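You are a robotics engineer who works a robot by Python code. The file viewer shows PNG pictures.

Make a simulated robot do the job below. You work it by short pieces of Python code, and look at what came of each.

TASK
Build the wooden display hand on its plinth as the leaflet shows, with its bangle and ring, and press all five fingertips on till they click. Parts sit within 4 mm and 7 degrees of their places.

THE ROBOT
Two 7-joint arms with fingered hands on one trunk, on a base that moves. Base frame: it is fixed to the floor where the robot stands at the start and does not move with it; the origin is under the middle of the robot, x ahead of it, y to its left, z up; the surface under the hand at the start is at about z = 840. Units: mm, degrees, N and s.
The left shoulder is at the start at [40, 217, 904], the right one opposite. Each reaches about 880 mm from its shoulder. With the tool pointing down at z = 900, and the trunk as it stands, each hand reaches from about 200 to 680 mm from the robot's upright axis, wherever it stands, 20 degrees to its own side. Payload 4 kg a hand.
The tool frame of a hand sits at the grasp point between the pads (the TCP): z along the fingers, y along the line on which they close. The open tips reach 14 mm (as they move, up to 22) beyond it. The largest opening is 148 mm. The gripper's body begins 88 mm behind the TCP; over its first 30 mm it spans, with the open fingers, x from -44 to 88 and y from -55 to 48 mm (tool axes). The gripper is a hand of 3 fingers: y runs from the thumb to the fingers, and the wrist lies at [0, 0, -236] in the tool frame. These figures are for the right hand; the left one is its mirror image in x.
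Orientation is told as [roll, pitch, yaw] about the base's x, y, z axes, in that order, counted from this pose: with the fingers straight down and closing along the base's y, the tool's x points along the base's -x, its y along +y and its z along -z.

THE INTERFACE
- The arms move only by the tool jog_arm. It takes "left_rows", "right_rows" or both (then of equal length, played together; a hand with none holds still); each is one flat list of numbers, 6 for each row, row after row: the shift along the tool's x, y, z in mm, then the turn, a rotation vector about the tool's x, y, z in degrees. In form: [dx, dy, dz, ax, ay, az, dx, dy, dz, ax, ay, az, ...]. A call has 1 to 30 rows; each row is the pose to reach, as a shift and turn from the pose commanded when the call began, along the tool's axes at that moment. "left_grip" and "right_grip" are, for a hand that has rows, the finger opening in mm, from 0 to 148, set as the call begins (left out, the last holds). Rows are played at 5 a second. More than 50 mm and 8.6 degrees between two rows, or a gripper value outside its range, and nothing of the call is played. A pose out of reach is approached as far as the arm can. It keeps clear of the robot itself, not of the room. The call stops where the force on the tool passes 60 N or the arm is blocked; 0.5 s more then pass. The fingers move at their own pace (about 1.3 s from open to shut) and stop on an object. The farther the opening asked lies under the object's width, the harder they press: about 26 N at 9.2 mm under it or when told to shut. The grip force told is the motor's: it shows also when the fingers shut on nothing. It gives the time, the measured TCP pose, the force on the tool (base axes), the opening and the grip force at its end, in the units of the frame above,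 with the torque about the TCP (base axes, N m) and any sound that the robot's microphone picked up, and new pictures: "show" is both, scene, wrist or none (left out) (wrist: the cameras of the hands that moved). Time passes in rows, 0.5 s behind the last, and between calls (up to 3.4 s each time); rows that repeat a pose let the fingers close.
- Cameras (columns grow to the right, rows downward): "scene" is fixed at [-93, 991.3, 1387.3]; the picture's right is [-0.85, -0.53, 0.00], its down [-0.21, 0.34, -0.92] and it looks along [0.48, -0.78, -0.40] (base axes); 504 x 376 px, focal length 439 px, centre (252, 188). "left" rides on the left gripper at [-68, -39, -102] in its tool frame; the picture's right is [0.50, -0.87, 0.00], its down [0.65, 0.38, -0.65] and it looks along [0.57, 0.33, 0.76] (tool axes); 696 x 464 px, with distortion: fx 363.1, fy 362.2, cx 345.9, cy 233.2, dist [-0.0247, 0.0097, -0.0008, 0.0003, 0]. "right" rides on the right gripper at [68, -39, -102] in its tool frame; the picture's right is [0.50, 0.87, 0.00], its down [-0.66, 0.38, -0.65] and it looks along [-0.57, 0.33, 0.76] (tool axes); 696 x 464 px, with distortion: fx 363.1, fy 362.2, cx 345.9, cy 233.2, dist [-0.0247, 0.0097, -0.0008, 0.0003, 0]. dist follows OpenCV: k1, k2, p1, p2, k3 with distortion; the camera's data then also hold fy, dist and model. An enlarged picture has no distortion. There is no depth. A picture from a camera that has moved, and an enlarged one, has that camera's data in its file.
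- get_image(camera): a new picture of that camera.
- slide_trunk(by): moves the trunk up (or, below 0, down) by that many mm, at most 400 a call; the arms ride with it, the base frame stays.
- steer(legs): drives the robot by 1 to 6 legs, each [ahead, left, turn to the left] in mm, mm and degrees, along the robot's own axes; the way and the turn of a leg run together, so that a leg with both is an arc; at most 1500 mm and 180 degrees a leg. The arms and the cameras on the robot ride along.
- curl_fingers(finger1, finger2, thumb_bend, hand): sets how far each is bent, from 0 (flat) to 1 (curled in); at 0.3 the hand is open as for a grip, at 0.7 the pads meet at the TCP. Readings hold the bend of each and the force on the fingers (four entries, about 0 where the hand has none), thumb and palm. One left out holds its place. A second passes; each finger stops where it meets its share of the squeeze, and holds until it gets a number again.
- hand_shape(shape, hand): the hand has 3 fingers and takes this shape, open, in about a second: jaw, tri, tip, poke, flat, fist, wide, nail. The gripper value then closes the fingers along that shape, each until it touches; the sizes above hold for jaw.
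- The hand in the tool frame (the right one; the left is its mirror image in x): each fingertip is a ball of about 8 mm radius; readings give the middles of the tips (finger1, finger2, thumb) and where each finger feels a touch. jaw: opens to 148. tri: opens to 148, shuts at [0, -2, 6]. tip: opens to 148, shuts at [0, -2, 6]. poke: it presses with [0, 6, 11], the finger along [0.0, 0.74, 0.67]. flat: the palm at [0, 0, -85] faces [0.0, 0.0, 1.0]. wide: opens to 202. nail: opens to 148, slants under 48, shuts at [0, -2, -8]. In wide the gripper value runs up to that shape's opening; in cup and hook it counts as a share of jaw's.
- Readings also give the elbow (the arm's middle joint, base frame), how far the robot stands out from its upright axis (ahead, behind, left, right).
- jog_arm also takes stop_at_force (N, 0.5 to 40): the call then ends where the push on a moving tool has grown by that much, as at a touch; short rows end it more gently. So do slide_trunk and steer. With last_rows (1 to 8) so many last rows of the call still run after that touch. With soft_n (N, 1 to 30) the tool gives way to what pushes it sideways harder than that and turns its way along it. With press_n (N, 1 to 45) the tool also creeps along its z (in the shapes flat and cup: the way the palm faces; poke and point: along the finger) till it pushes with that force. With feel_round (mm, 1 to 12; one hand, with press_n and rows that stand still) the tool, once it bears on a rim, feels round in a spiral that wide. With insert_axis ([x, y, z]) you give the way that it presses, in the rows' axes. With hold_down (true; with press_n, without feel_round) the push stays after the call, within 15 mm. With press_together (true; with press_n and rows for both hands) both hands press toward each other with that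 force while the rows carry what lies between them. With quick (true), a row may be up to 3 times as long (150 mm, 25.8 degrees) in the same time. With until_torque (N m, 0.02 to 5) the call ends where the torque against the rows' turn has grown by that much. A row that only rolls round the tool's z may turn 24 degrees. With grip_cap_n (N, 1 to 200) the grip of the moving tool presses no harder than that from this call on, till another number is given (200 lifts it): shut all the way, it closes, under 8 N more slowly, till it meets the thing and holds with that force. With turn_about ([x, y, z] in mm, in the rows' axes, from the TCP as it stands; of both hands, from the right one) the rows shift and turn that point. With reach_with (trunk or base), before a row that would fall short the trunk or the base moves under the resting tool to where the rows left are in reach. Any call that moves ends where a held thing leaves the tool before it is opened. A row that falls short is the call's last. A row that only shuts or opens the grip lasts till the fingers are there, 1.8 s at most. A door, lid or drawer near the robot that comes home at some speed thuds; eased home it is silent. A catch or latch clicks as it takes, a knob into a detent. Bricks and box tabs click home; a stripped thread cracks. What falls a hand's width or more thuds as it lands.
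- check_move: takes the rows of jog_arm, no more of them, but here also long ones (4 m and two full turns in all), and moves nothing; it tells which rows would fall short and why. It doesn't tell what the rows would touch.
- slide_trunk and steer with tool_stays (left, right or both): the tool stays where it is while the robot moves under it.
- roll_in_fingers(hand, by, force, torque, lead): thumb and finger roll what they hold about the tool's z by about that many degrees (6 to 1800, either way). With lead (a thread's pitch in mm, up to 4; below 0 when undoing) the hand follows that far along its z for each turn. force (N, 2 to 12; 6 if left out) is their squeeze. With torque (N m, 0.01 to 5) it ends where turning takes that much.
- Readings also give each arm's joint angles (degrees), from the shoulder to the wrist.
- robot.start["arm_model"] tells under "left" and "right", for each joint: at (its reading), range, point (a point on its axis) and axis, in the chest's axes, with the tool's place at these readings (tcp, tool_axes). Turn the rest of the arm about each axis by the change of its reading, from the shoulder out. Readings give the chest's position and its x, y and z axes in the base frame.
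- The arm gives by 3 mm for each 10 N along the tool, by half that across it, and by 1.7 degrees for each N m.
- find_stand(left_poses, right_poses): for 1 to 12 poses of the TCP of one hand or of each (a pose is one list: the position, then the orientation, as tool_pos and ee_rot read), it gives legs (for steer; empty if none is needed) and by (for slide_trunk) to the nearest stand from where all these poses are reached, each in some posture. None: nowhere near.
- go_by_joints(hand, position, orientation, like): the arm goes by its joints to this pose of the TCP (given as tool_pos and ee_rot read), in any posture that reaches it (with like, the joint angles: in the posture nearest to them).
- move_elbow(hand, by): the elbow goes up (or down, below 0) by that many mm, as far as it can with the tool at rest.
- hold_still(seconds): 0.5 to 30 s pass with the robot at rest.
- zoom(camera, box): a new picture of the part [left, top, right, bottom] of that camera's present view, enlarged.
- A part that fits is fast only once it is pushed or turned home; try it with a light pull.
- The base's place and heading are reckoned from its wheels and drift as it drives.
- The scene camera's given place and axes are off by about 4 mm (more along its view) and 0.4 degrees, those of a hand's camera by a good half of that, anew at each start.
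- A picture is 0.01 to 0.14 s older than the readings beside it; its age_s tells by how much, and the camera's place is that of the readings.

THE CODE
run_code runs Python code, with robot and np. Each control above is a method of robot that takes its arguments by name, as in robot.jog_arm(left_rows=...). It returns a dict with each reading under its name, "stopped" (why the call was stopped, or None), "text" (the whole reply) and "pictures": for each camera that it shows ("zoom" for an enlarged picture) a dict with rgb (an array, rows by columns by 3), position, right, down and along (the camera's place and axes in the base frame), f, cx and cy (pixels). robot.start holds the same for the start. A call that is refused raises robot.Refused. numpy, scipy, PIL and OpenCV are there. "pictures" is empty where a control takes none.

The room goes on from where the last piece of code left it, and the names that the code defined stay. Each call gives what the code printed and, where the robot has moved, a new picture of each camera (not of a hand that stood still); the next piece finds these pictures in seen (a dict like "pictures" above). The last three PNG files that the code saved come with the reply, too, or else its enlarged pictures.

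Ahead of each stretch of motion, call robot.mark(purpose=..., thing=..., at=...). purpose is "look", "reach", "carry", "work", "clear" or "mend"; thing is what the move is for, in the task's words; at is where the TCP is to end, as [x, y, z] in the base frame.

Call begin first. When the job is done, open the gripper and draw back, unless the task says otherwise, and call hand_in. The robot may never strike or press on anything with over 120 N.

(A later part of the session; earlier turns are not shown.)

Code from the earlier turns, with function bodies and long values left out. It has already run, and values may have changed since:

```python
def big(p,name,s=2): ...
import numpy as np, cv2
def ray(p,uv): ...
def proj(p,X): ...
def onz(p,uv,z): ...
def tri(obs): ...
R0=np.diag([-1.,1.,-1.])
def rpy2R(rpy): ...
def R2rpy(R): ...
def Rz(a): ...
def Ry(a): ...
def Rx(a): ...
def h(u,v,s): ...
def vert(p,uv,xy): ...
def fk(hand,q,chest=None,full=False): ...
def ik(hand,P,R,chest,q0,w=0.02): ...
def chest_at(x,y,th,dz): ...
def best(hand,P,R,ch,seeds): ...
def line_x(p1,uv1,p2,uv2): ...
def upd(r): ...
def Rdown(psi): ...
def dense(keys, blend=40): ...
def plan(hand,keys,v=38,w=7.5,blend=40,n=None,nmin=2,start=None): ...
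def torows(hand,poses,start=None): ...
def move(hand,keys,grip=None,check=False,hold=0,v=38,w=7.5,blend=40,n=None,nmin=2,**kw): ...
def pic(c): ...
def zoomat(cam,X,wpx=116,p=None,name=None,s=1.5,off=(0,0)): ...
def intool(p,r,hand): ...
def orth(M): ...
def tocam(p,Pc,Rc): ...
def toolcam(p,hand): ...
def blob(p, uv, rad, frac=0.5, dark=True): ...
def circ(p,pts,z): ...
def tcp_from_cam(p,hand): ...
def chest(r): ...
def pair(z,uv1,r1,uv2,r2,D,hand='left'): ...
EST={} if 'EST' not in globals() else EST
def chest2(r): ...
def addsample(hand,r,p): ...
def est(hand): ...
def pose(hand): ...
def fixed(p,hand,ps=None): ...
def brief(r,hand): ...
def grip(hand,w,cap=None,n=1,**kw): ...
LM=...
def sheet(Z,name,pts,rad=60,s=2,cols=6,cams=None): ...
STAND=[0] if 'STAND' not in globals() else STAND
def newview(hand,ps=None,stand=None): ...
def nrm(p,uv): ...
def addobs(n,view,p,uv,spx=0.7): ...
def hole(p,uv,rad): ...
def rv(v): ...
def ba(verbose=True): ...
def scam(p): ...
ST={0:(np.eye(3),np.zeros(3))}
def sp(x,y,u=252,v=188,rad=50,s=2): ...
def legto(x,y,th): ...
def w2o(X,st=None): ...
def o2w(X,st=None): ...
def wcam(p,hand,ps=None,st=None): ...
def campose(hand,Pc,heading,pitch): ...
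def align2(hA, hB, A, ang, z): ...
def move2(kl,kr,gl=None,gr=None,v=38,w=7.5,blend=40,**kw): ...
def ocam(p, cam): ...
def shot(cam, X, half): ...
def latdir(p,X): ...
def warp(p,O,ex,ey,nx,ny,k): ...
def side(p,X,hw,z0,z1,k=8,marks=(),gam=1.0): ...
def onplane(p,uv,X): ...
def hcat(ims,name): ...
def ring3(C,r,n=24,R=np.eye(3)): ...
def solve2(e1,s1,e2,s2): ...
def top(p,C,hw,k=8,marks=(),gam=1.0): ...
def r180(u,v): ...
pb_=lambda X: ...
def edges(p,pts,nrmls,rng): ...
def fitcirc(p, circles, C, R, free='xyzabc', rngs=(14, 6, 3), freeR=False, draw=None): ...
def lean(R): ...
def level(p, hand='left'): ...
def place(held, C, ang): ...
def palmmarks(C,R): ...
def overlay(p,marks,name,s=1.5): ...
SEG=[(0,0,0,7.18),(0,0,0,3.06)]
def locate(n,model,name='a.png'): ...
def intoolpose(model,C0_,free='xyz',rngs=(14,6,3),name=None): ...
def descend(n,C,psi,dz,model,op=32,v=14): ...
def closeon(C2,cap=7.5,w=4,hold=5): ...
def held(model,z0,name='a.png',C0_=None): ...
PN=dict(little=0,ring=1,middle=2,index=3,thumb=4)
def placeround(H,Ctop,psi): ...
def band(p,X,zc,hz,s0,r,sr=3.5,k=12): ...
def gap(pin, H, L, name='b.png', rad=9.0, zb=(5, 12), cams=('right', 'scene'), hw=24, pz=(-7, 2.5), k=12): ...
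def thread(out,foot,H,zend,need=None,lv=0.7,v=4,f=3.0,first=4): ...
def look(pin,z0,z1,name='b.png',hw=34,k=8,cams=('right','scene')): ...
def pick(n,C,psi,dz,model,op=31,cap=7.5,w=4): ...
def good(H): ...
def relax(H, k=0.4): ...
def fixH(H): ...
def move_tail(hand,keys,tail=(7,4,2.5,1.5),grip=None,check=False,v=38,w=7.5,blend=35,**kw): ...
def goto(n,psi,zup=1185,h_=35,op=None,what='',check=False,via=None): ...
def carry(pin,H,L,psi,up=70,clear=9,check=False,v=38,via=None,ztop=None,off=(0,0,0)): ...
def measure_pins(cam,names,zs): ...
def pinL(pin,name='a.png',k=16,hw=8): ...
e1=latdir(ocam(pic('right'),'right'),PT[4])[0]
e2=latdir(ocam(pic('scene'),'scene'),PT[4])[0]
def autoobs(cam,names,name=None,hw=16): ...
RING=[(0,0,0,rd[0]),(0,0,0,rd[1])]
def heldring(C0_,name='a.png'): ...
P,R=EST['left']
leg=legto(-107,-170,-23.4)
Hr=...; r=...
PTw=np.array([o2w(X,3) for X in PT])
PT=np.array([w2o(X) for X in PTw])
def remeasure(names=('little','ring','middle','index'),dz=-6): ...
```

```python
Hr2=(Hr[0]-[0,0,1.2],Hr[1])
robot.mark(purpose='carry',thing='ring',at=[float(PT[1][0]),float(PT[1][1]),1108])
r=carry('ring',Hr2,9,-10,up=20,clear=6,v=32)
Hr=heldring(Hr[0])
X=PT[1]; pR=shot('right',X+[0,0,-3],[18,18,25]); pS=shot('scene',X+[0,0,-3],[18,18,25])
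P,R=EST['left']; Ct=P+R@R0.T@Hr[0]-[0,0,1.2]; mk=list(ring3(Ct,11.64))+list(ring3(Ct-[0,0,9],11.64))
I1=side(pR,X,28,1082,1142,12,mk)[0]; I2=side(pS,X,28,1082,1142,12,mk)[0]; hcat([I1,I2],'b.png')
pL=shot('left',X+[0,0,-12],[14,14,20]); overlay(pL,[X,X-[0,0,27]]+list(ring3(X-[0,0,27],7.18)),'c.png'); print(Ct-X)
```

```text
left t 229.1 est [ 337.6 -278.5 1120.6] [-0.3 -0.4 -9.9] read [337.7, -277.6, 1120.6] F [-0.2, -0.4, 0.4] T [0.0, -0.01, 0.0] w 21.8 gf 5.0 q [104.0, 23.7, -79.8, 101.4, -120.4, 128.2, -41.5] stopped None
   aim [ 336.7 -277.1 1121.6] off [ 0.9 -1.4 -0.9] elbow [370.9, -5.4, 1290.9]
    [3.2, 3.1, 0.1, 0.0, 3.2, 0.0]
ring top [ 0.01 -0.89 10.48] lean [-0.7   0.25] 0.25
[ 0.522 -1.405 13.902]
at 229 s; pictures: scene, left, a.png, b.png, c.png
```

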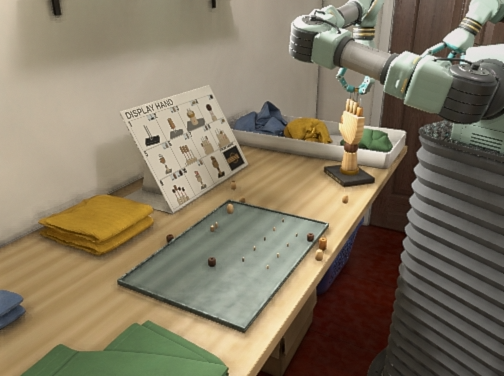

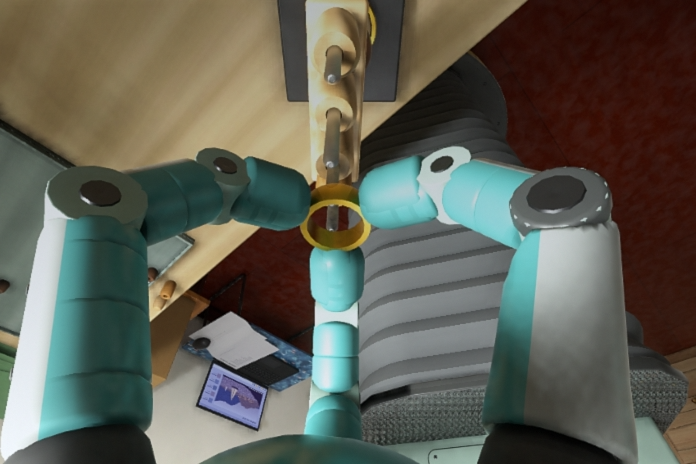

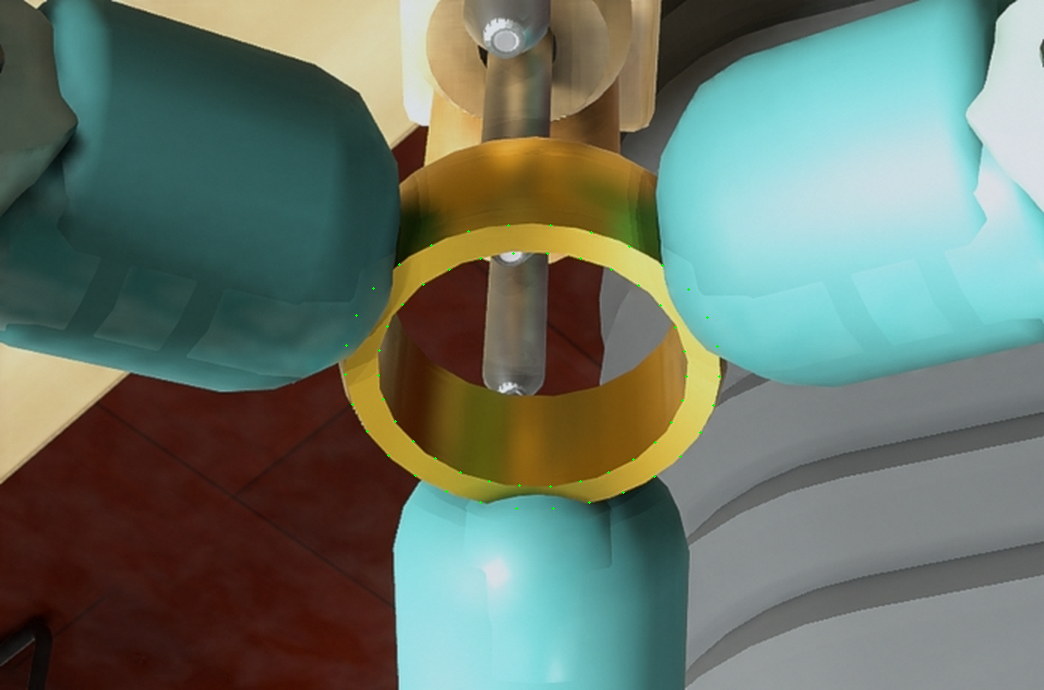

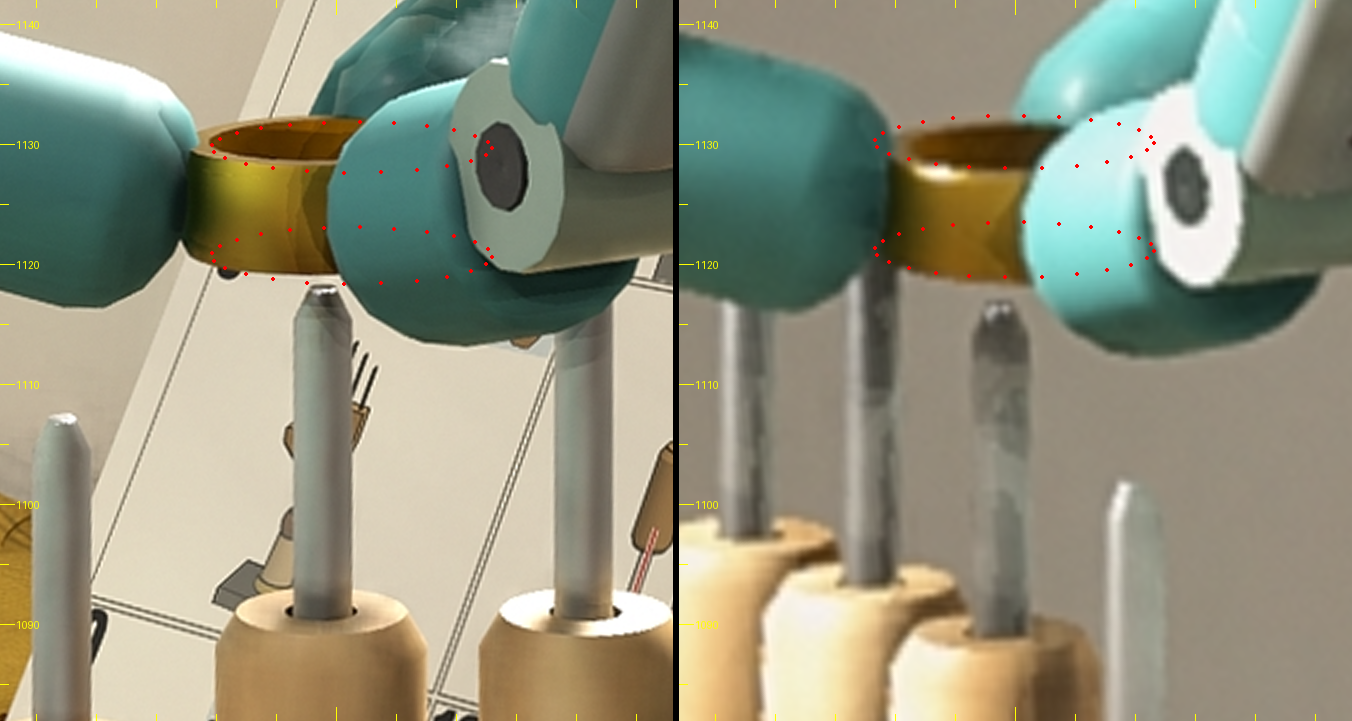

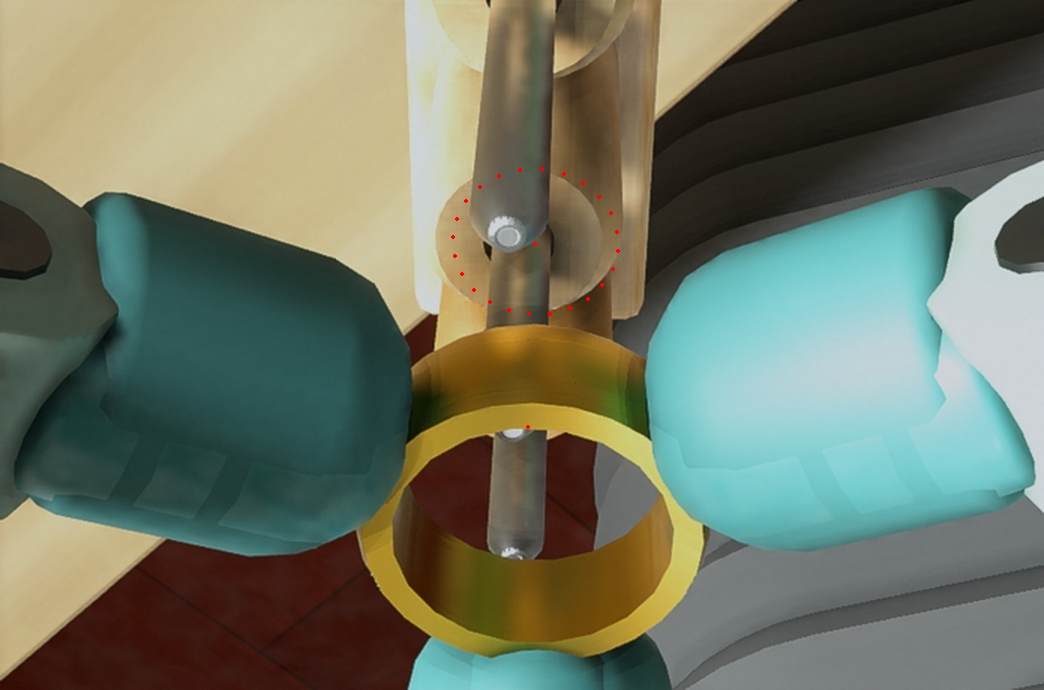

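```python
P,R=EST['left']; D=np.array([1.4,2.2,0])
r=move('left',[(P+D-[0,0,3],R),(P+D-[0,0,10.3],R)],v=2,blend=1,stop_at_force=1.5)
def ringview():
    global Hr
    Hr=heldring(Hr[0]); X=PT[1]; pR=shot('right',X+[0,0,-10],[18,18,22]); pS=shot('scene',X+[0,0,-10],[18,18,22])
    I1=side(pR,X,28,1080,1130,14)[0]; I2=side(pS,X,24,1080,1130,14)[0]; hcat([I1,I2],'b.png')
    P,R=EST['left']; Ct=P+R@R0.T@Hr[0]
    pL=shot('left',X+[0,0,-12],[14,14,20]); overlay(pL,[Ct-[0,0,k] for k in (0,4,8,12,16,20,24,28)]+list(ring3(np.r_[Ct[:2],1089+1.2],7.18)),'c.png'); print(Ct-X)
ringview()
```

```text
left t 231.0 est [ 338.5 -276.3 1110.9] [ -0.3  -0.4 -10. ] read [339.1, -275.9, 1111.2] F [0.3, -0.3, -0.7] T [-0.01, -0.02, 0.02] w 21.8 gf 5.1 q [102.9, 24.2, -80.0, 102.4, -120.8, 127.3, -40.8] stopped None
ring top [ 0.2  -0.95 10.48] lean [-0.38  0.09] 0.21
[1.602 0.693 5.42 ]
at 231 s; pictures: scene, left, a.png, b.png, c.png
```

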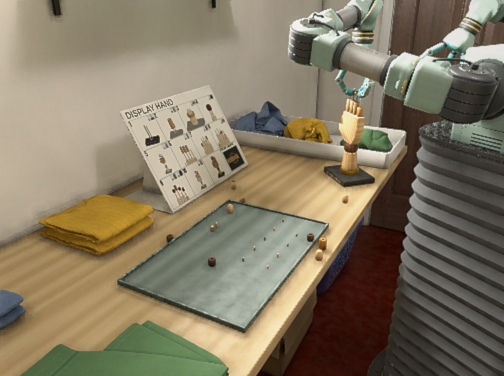

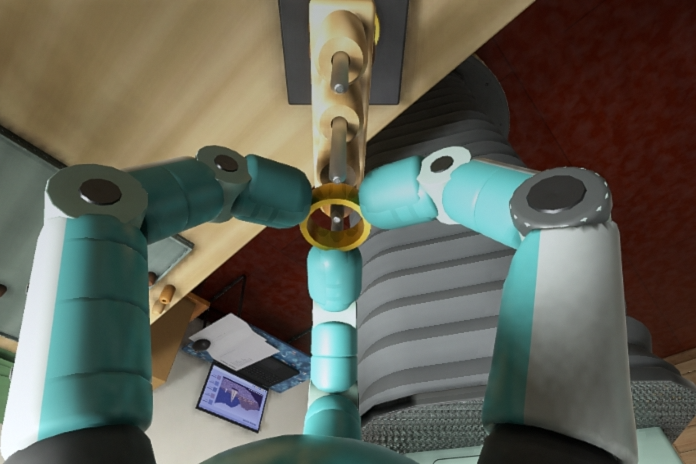

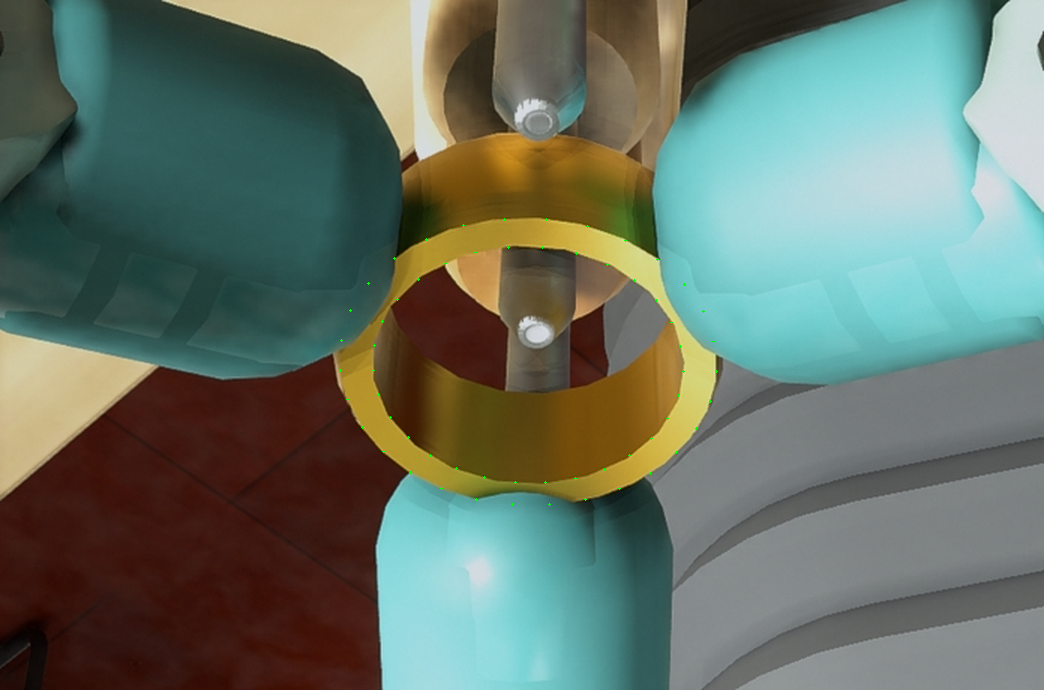

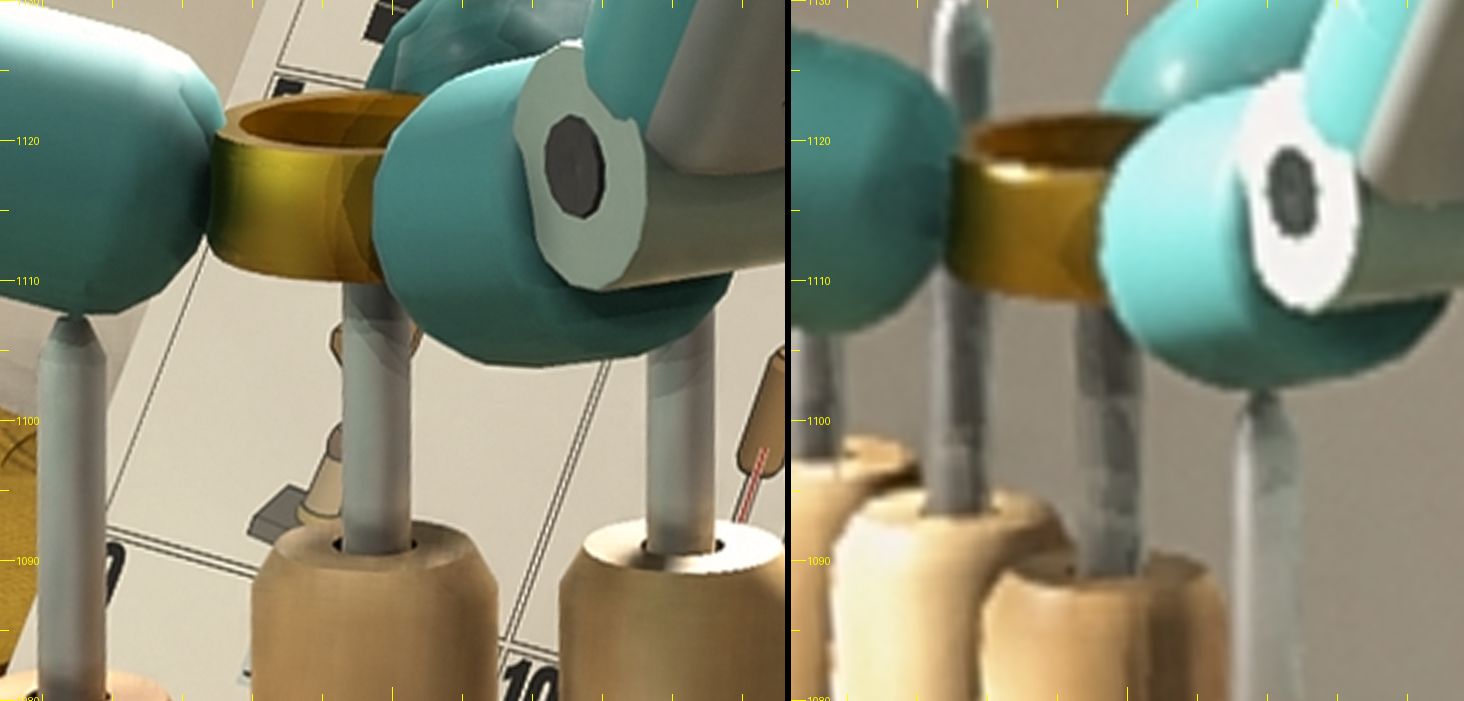

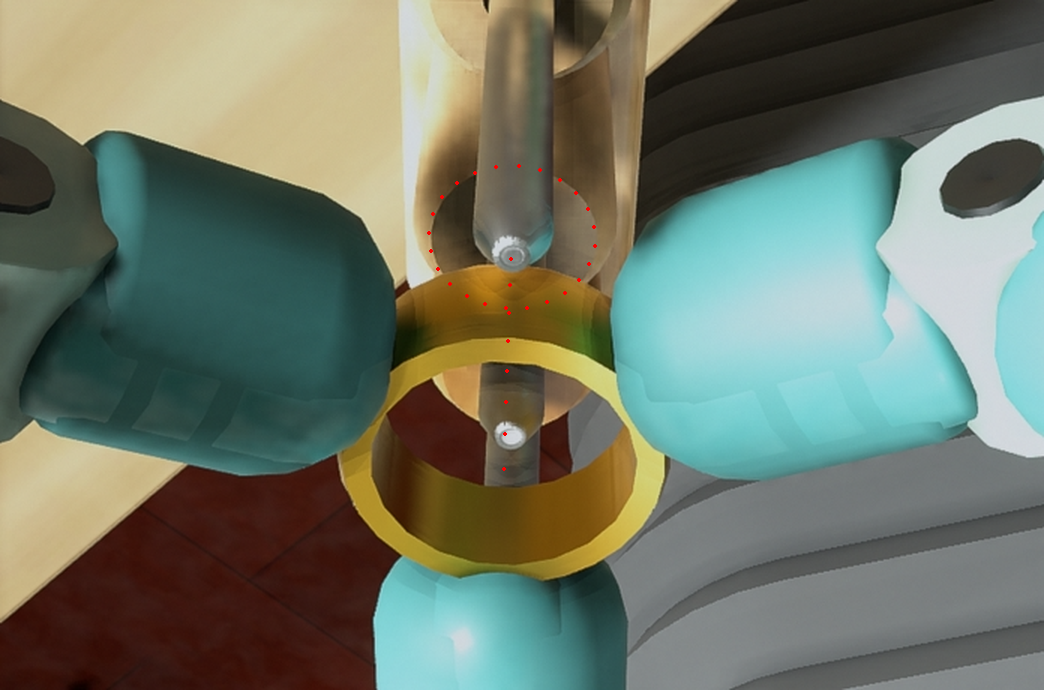

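```python
robot.mark(purpose='clear',thing='ring',at=[338,-276,1180])
r=grip('left',33)
look('ring',1035,1125,k=9,hw=36)
```

```text
left t 232.1 est [ 338.5 -276.4 1110.9] [ -0.3  -0.4 -10. ] read [339.2, -276.0, 1111.2] F [-1.0, -0.5, 0.6] T [0.02, -0.02, -0.01] w 33.0 gf 0.0 q [102.9, 24.2, -80.0, 102.4, -120.8, 127.3, -40.8] stopped None
   tips [[-21.1, 11.7, -7.1], [21.3, 12.1, -8.4], [0.6, -24.7, -9.4]] [0.0, 0.0, 0.1, 0.0, 0.0, 0.0] [0.66, 0.66, 0.54]
at 232 s; pictures: scene, left, b.png
```

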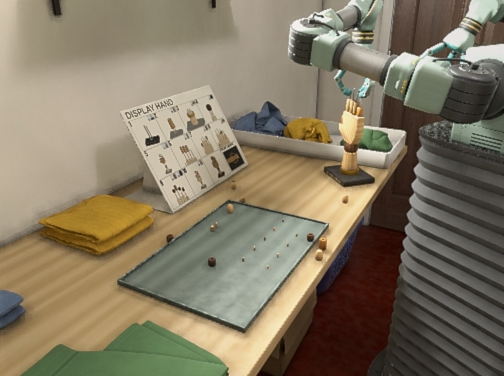

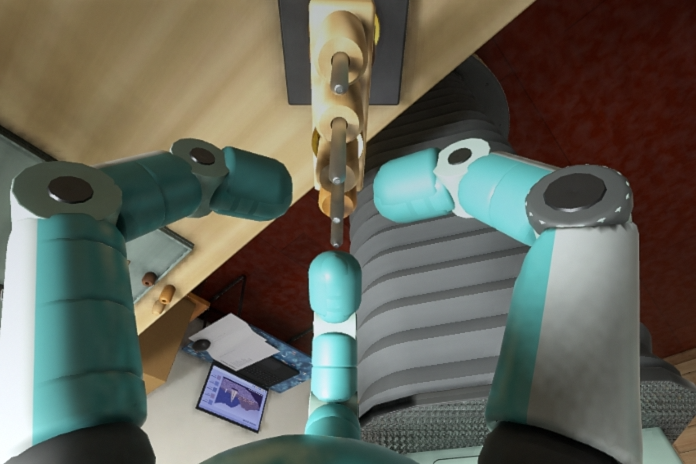

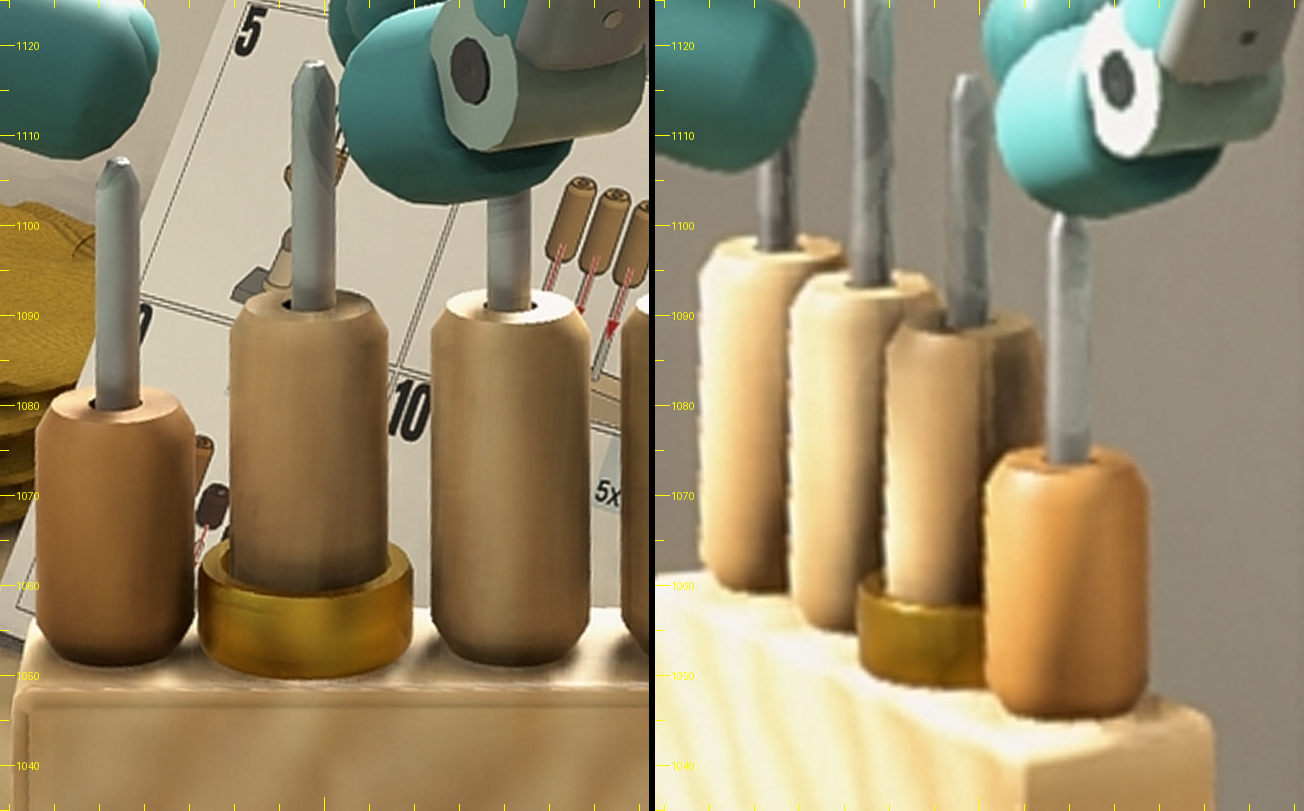

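```python
r=goto('DB',0,zup=1175,h_=45,what='short dark segment',via=[400,80,1080])
r=upd(robot.hand_shape(shape='jaw',hand='left')); brief(r,'left')
C,sL=locate('DB',SEG)
g=w2o(LM['DA']); pS=shot('scene',g,[25,25,15]); big(pS,'b.png',2)
```

```text
left t 238.5 est [410.6 358.5 908.2] [ 0.  -0.2 -0.3] read [411.0, 358.5, 908.2] F [-0.6, 0.7, -1.2] T [-0.02, 0.0, -0.03] w 33.0 gf 0.1 q [110.6, 101.1, -114.9, 84.4, -125.3, 102.0, -113.9] stopped None
   aim [410.9 357.4 908.2] off [-0.3  1.1 -0. ] elbow [130.5, 366.6, 1168.8]
left t 239.4 est [410.6 358.3 908.4] [ 0.  -0.2 -0.3] read [411.3, 358.4, 908.4] F [-0.4, 0.2, -0.2] T [-0.04, -0.02, -0.01] w 140.6 gf 0.0 q [110.5, 101.0, -114.9, 84.3, -125.2, 102.0, -113.9] stopped None
DB at [409.82 356.87 863.23] vs map [-1.04 -0.54  0.  ] res 0.16
at 239 s; pictures: scene, left, a.png, b.png
```

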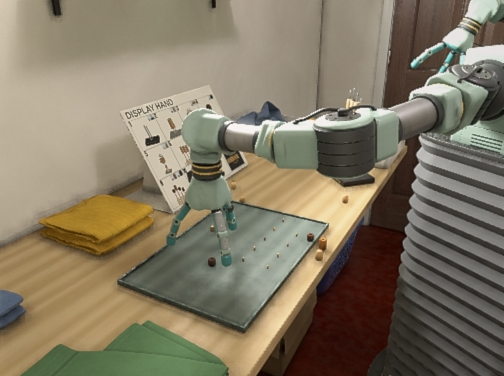

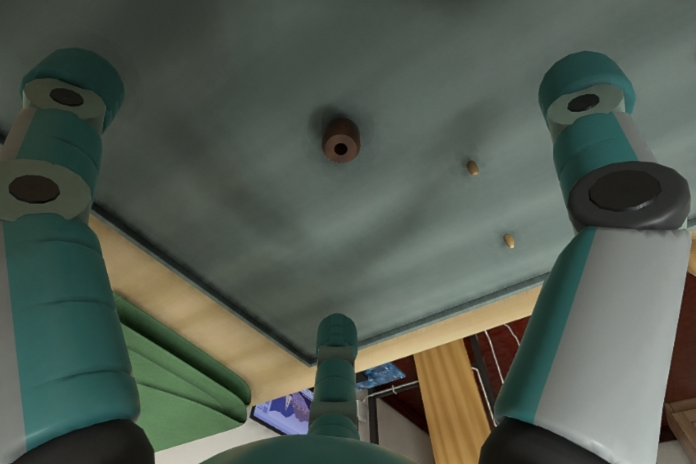

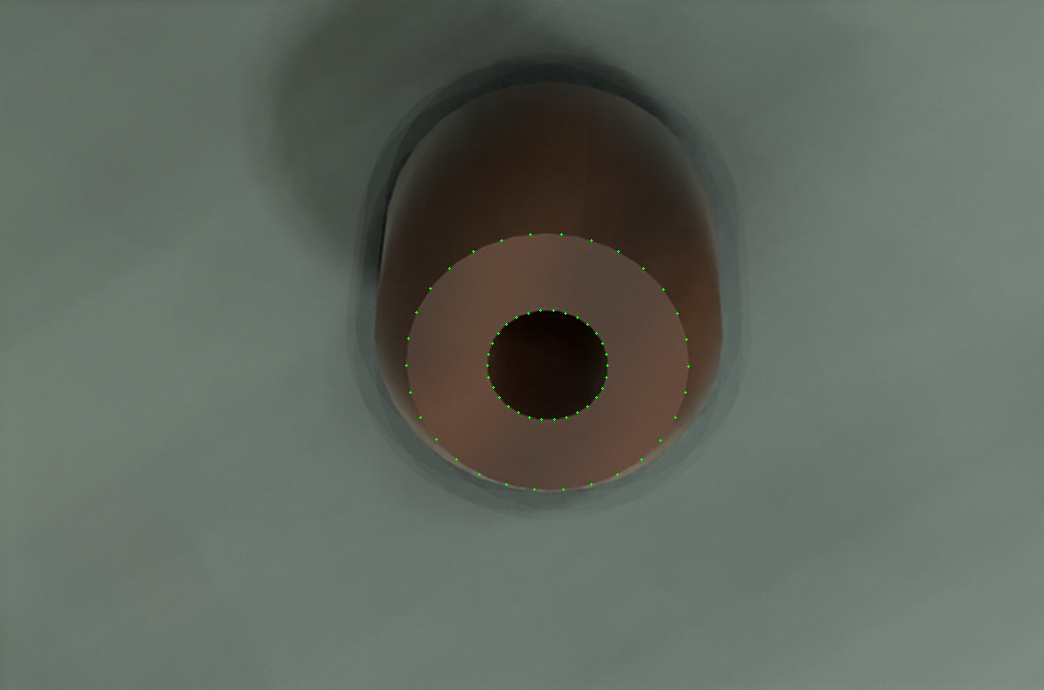

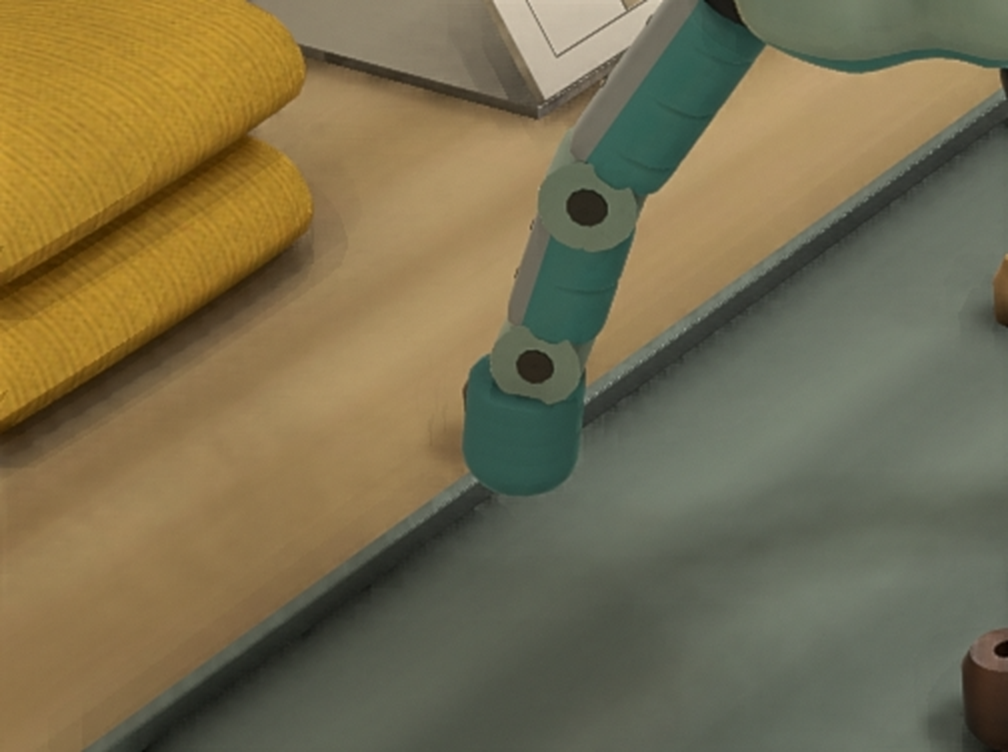

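```python
GC=np.array([-0.3,0.8,0])
Hh=pick('DB',C,0,0.8,SEG,op=30)
def edgeview(pin,H,L,name='b.png',k=14,hw=22):
    X=PT[PN[pin]]; P,R=EST['left']; Rw=R@R0.T; Ct=P+Rw@H[0]; ax=Rw@H[1][:,2]; foot=Ct-L*ax; ims=[]; out=[]
    z0=X[2]-12; z1=Ct[2]+7
    for cam in ('right','scene'):
        p=shot(cam,[X[0],X[1],(z0+z1)/2],[14,14,(z1-z0)/2]); e,d=latdir(p,X); sp_,rp,q=band(p,X,X[2]+(-5.5 if cam=='scene' else -4.5),1.5,0,2.5,3)
        mk=[X+(sp_+s*rp)*e-[0,0,5] for s in (-1,1)]+[np.r_[X[:2],foot[2]+z]+(sp_+s*8.9)*e for s in (-1,1) for z in (4,7,10)]+[np.r_[X[:2],foot[2]]+(sp_+s*7.18)*e for s in (-1,0,1)]
        ims.append(side(p,X,hw,z0,z1,k,mk,0.75)[0]); out.append((e,sp_,[(foot-X)@e])); print(cam,'pin %.2f r %.2f at px %.0f'%(sp_,rp,(hw+sp_)*k+(0 if cam=='right' else 2*hw*k+7)),'model part %.2f'%((foot-X)@e))
    hcat(ims,name); print('foot',foot.round(1),'over tip by %.1f'%(foot[2]-X[2]),'lean',np.degrees(ax[:2]).round(2)); return out,foot
PT=PT+solve2(e1,0,e2,-1.0)
if good(Hh):
    robot.mark(purpose='carry',thing='dark segment for the little finger',at=[float(PT[0][0]),float(PT[0][1]),1097])
    r=carry('little',relax(Hh,0.7),17,-10,clear=8,via=[400,80,1080])
    Hh=fixH(held(SEG,5,C0_=Hh[0]))
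    out,foot=edgeview('little',Hh,17)
```

```text
left t 242.1 est [409.9 356.7 863. ] [-0.1 -0.   0.3] read [410.8, 356.5, 863.3] F [-0.3, 0.7, -0.2] T [0.0, 0.0, 0.0] w 30.8 gf 0.1 q [109.4, 99.4, -123.7, 82.6, -117.6, 89.4, -108.0] stopped None
DB at [409.94 357.44 863.23] vs map [-0.92  0.03  0.  ] res 0.11
part minus grasp centre [ 0.35 -0.06  0.21]
left t 244.2 est [410.4 356.6 862.8] [-0.1  0.   0.3] read [411.1, 356.6, 862.5] F [-0.1, -0.2, 0.2] T [-0.04, -0.03, -0.03] w 14.3 gf 7.6 q [109.4, 99.3, -123.8, 82.5, -117.6, 89.4, -108.0] stopped None
    [[-12.8, 6.0, 4.9], [12.8, 6.1, 5.6], [-0.1, -14.5, 5.1]] [6.8, 7.6, 0.1, 0.0, 6.3, 0.1] [0.67, 0.67, 0.66]
held top [-0.75 -0.18  1.51] lean [-1.64  0.23] res 0.12
left t 250.8 est [ 323.4 -263.7 1130.9] [ 0.3  1.2 -9.9] read [323.2, -264.4, 1130.3] F [-0.1, -0.3, -0.4] T [0.01, 0.03, 0.04] w 14.1 gf 7.6 q [107.1, 25.0, -81.4, 103.3, -114.9, 126.9, -39.6] stopped None
   aim [ 321.8 -263.1 1130. ] off [ 1.6 -0.6  0.9] elbow [365.6, 6.1, 1308.3]
    [6.1, 7.4, 0.0, 0.1, 5.7, 0.0]
held top [-0.09  0.22  1.59] lean [0.18 0.25] res 0.11
right pin -1.24 r 2.50 at px 291 model part 1.67
scene pin -0.38 r 2.30 at px 926 model part -1.75
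foot [ 322.9 -263.4 1114.2] over tip by 9.2 lean [ 1.36 -0.28]
at 251 s; pictures: scene, left, a.png, b.png
```

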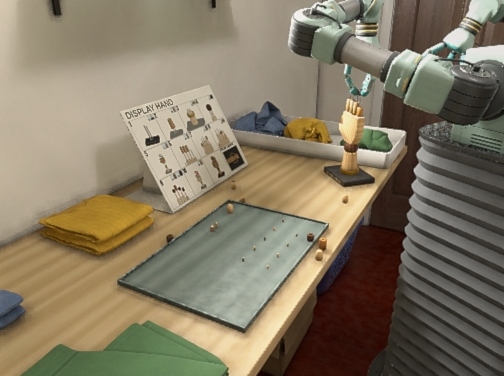

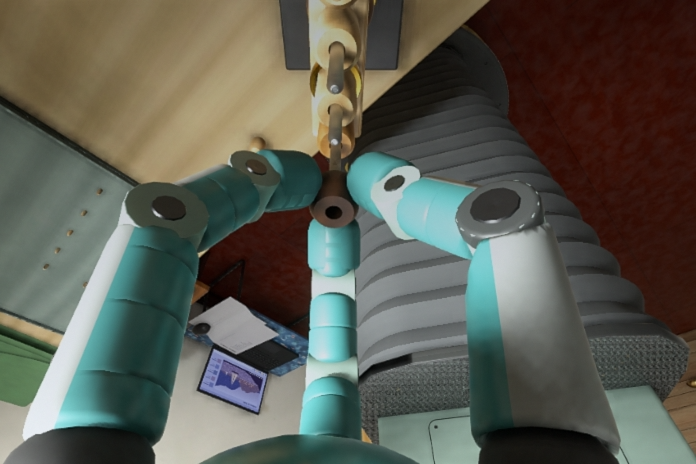

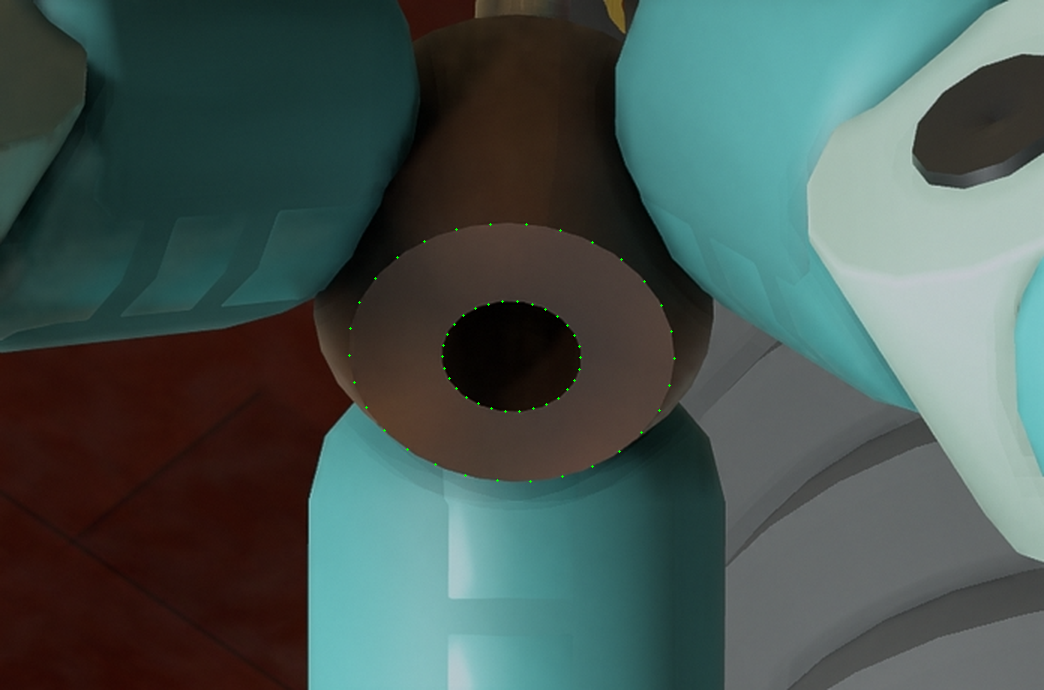

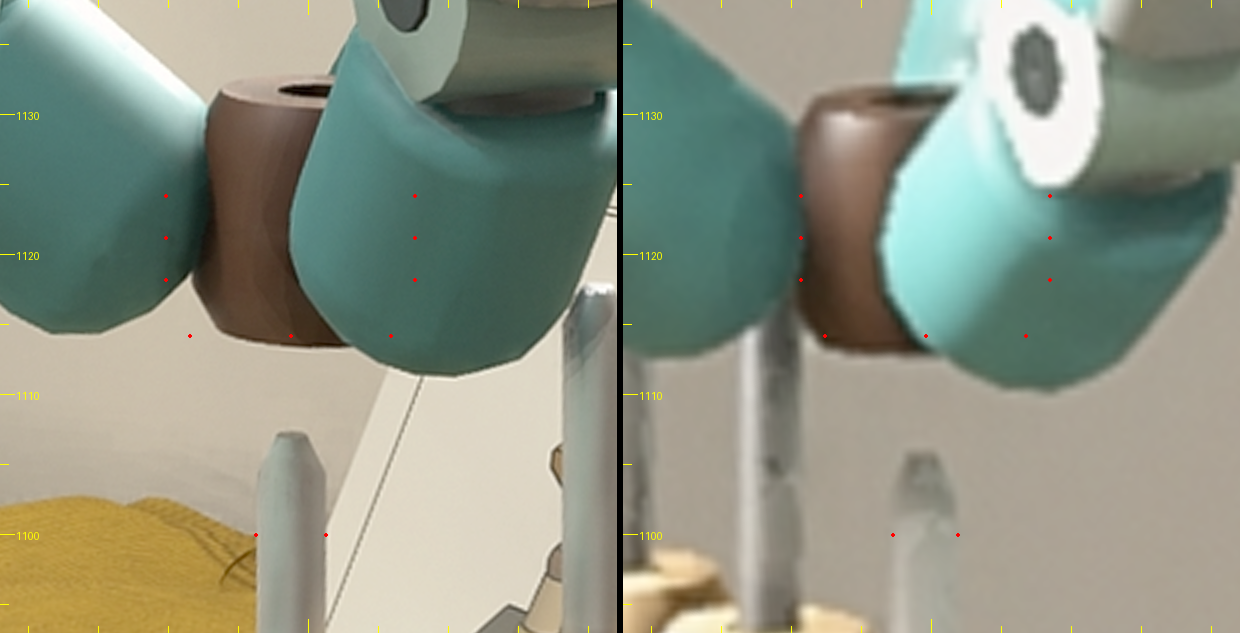

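```python
r=thread(out,foot,Hh,1098,need=[-1.9,0.4],first=3.5,v=3.5)
look('little',1065,1125,name='a.png',k=9,hw=30)
```

```text
shift [-1.01  1.78  0.  ]
left t 253.7 est [ 321.6 -262.3 1097.5] [ 0.1  0.3 -9.9] read [321.9, -263.3, 1097.7] F [0.5, -0.2, -0.4] T [0.02, 0.05, -0.01] w 14.1 gf 7.7 q [103.2, 25.9, -81.8, 107.6, -117.2, 123.7, -35.4] stopped None
at 254 s; pictures: scene, left, a.png
```

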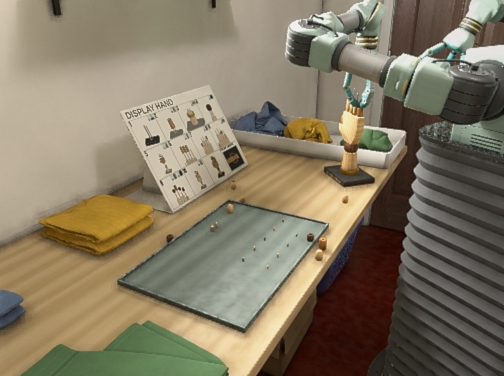

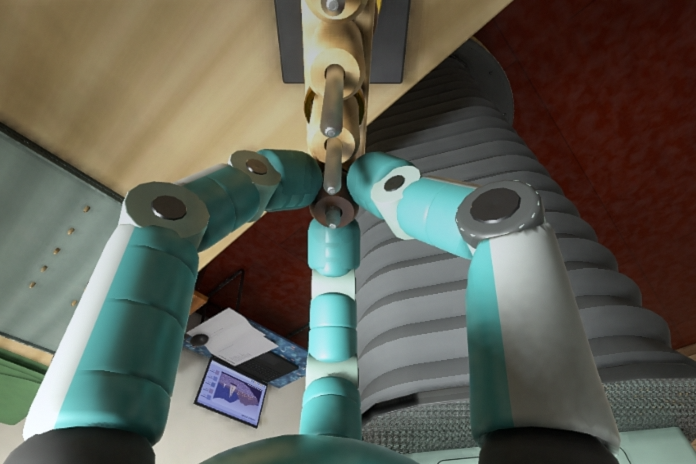

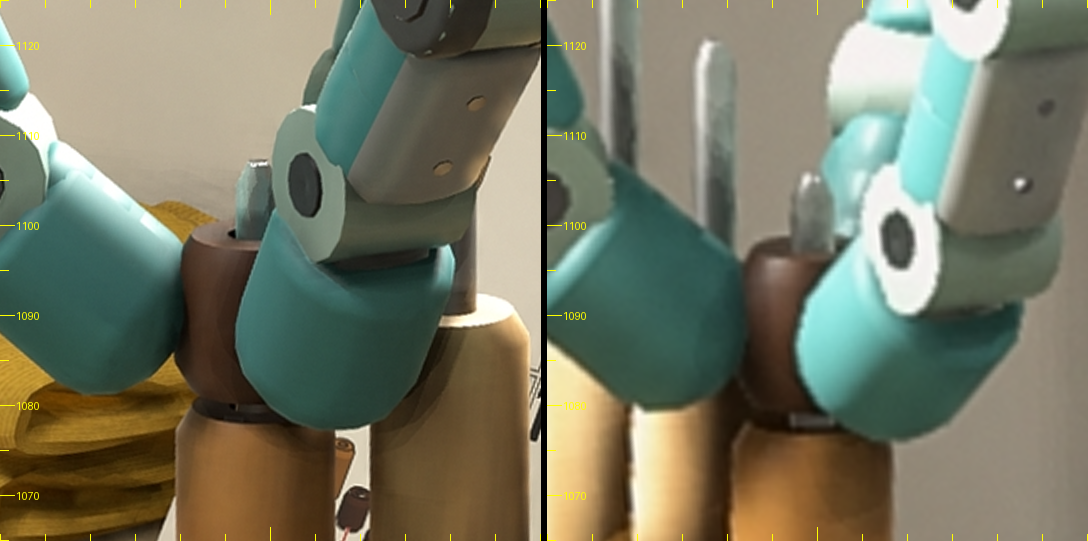

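```python
robot.mark(purpose='clear',thing='dark segment for the little finger',at=[321,-262,1175])
r=grip('left',32)
goto('DC',-27,zup=1175,via=[370,20,1080],check=True)
r=goto('DC',-27,zup=1175,via=[370,20,1080],what='short dark segment')
C,sL=locate('DC',SEG)
p=shot('left',np.r_[C[:2],852],[45,45,5]); top(p,np.r_[C[:2],852],50,9)[0].save('b.png')
```

```text
left t 254.9 est [ 321.7 -261.9 1097.4] [ 0.1  0.3 -9.9] read [321.9, -262.9, 1097.4] F [0.0, 0.0, -0.4] T [-0.02, 0.04, 0.02] w 31.9 gf 0.0 q [103.2, 26.0, -81.8, 107.7, -117.2, 123.7, -35.4] stopped None
   tips [[-21.1, 11.5, 6.2], [19.6, 11.6, 6.3], [0.1, -24.5, 6.5]] [0.0, 0.0, 0.0, 0.0, 0.0, 0.0] [0.61, 0.62, 0.61]
20 rows: every row is in reach
left fingertips at the last pose, as now bent (base frame): [[299.0, 150.0, 858.0], [263.0, 169.0, 858.0], [264.0, 127.0, 858.0]]
left t 260.8 est [275.2 149.5 898.7] [ -0.2  -0.  -26.9] read [275.5, 149.7, 898.2] F [0.8, -0.2, -1.3] T [0.03, 0.03, 0.02] w 32.5 gf 0.1 q [97.3, 103.5, -111.3, 138.7, -132.0, 98.3, -86.9] stopped None
   aim [275.2 149.  898.2] off [-0.   0.5  0.4] elbow [109.6, 373.6, 1180.9]
DC at [275.26 148.48 863.21] vs map [ 0.03 -0.55  0.  ] res 0.11
at 261 s; pictures: scene, left, a.png, b.png
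```

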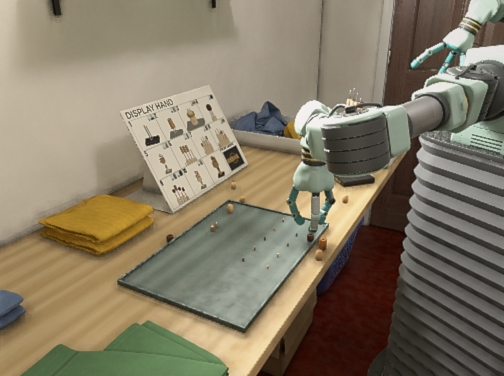

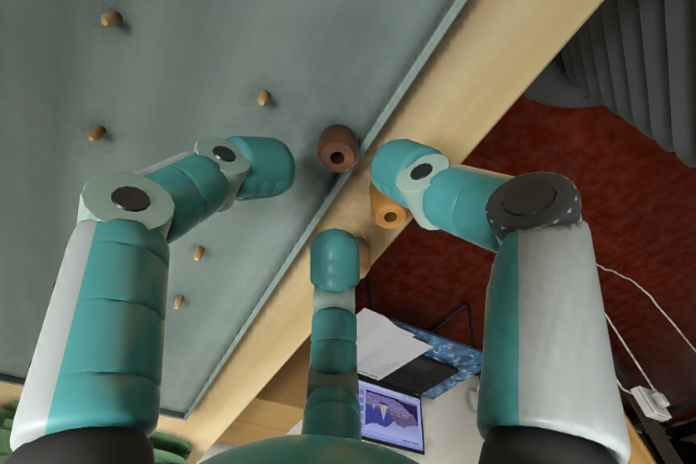

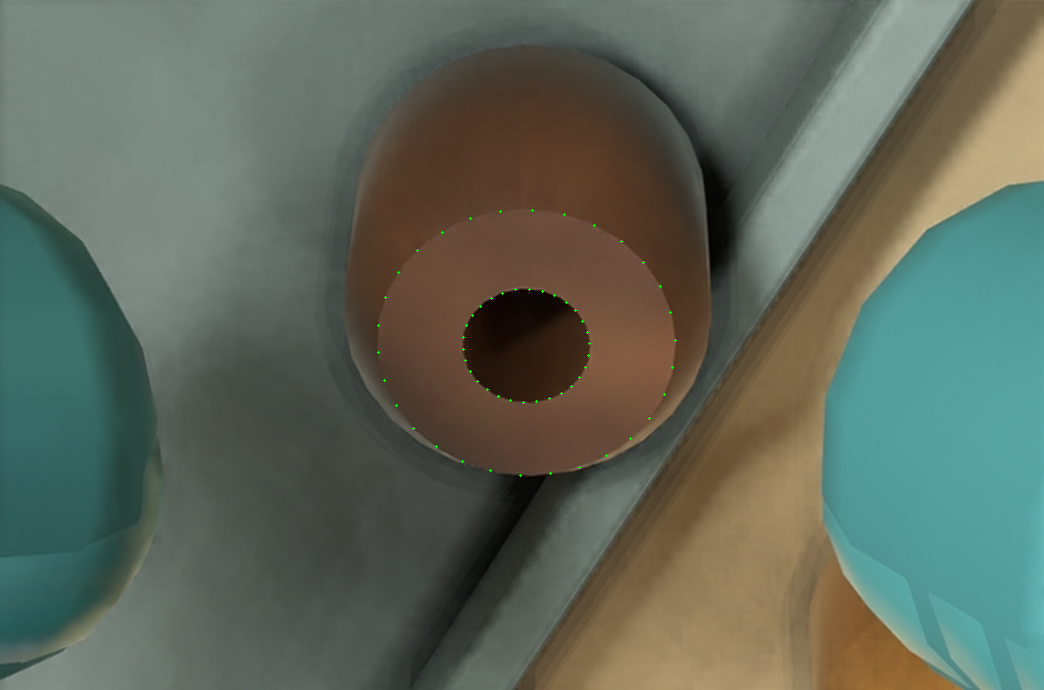

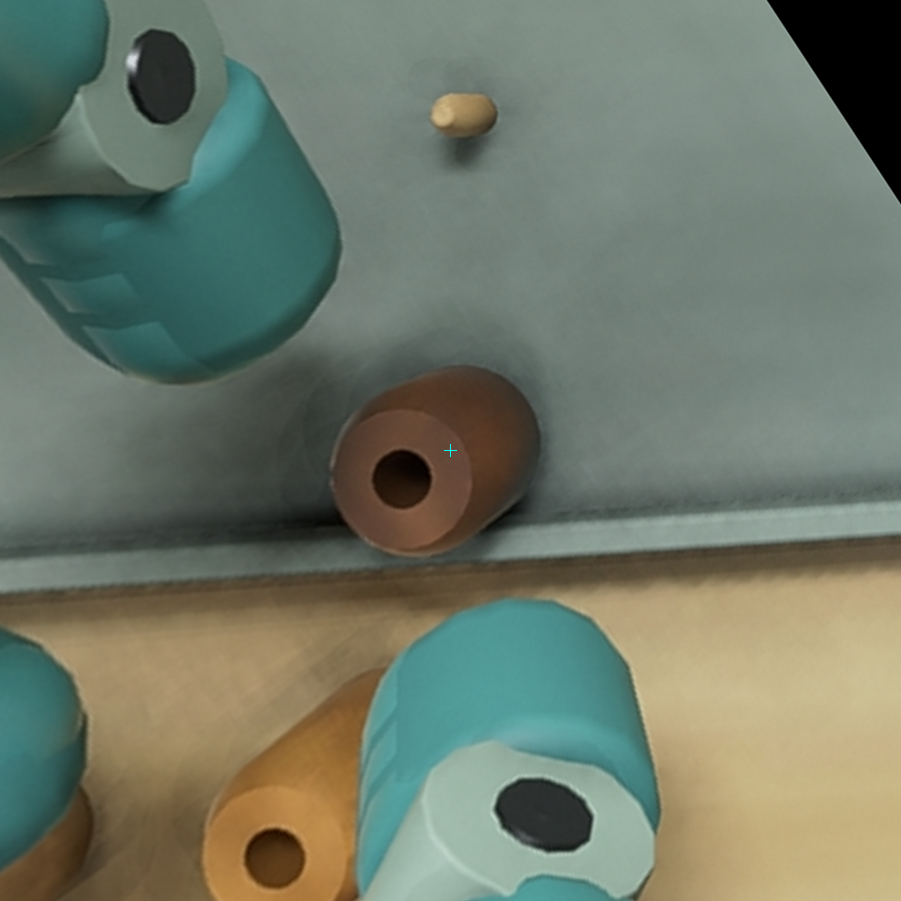

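```python
psi=-27; o=Rz(psi)@GC; R_=Rdown(psi)
ps=plan('left',[(np.r_[(C-o)[:2],884],R_),(np.r_[(C-o)[:2],872],R_)],v=10,blend=4)+[(np.r_[(C-o)[:2],z],R_) for z in (870.5,869.3,868.3,867.4,866.6,866)]
r=upd(robot.jog_arm(left_rows=torows('left',ps),left_grip=27,stop_at_force=2)); brief(r,'left'); print(r['left_finger forces'],r['left_fingertips'])
C2,_=locate('DC',SEG); P,R=EST['left']; print(C2-o-P)
pS=shot('scene',C2,[30,30,15]); side(pS,C2,36,835,890,12)[0].save('b.png')
```

```text
left t 263.6 est [274.9 146.4 867.1] [  0.2   0.3 -27.1] read [275.3, 146.9, 867.5] F [-0.2, 0.3, 1.0] T [-0.03, 0.01, 0.02] w 26.9 gf 0.1 q [95.7, 101.0, -117.4, 137.3, -134.5, 91.4, -81.9] stopped None
[0.0, 0.0, 0.1, 0.1, 1.4, 0.1] [[-17.6, 10.8, 5.2], [18.1, 10.3, 5.8], [-0.2, -20.0, 6.4]]
DC at [274.45 148.16 863.21] vs map [-0.78 -0.87  0.  ] res 0.12
[-0.555  0.89  -3.896]
at 264 s; pictures: scene, left, a.png, b.png
```

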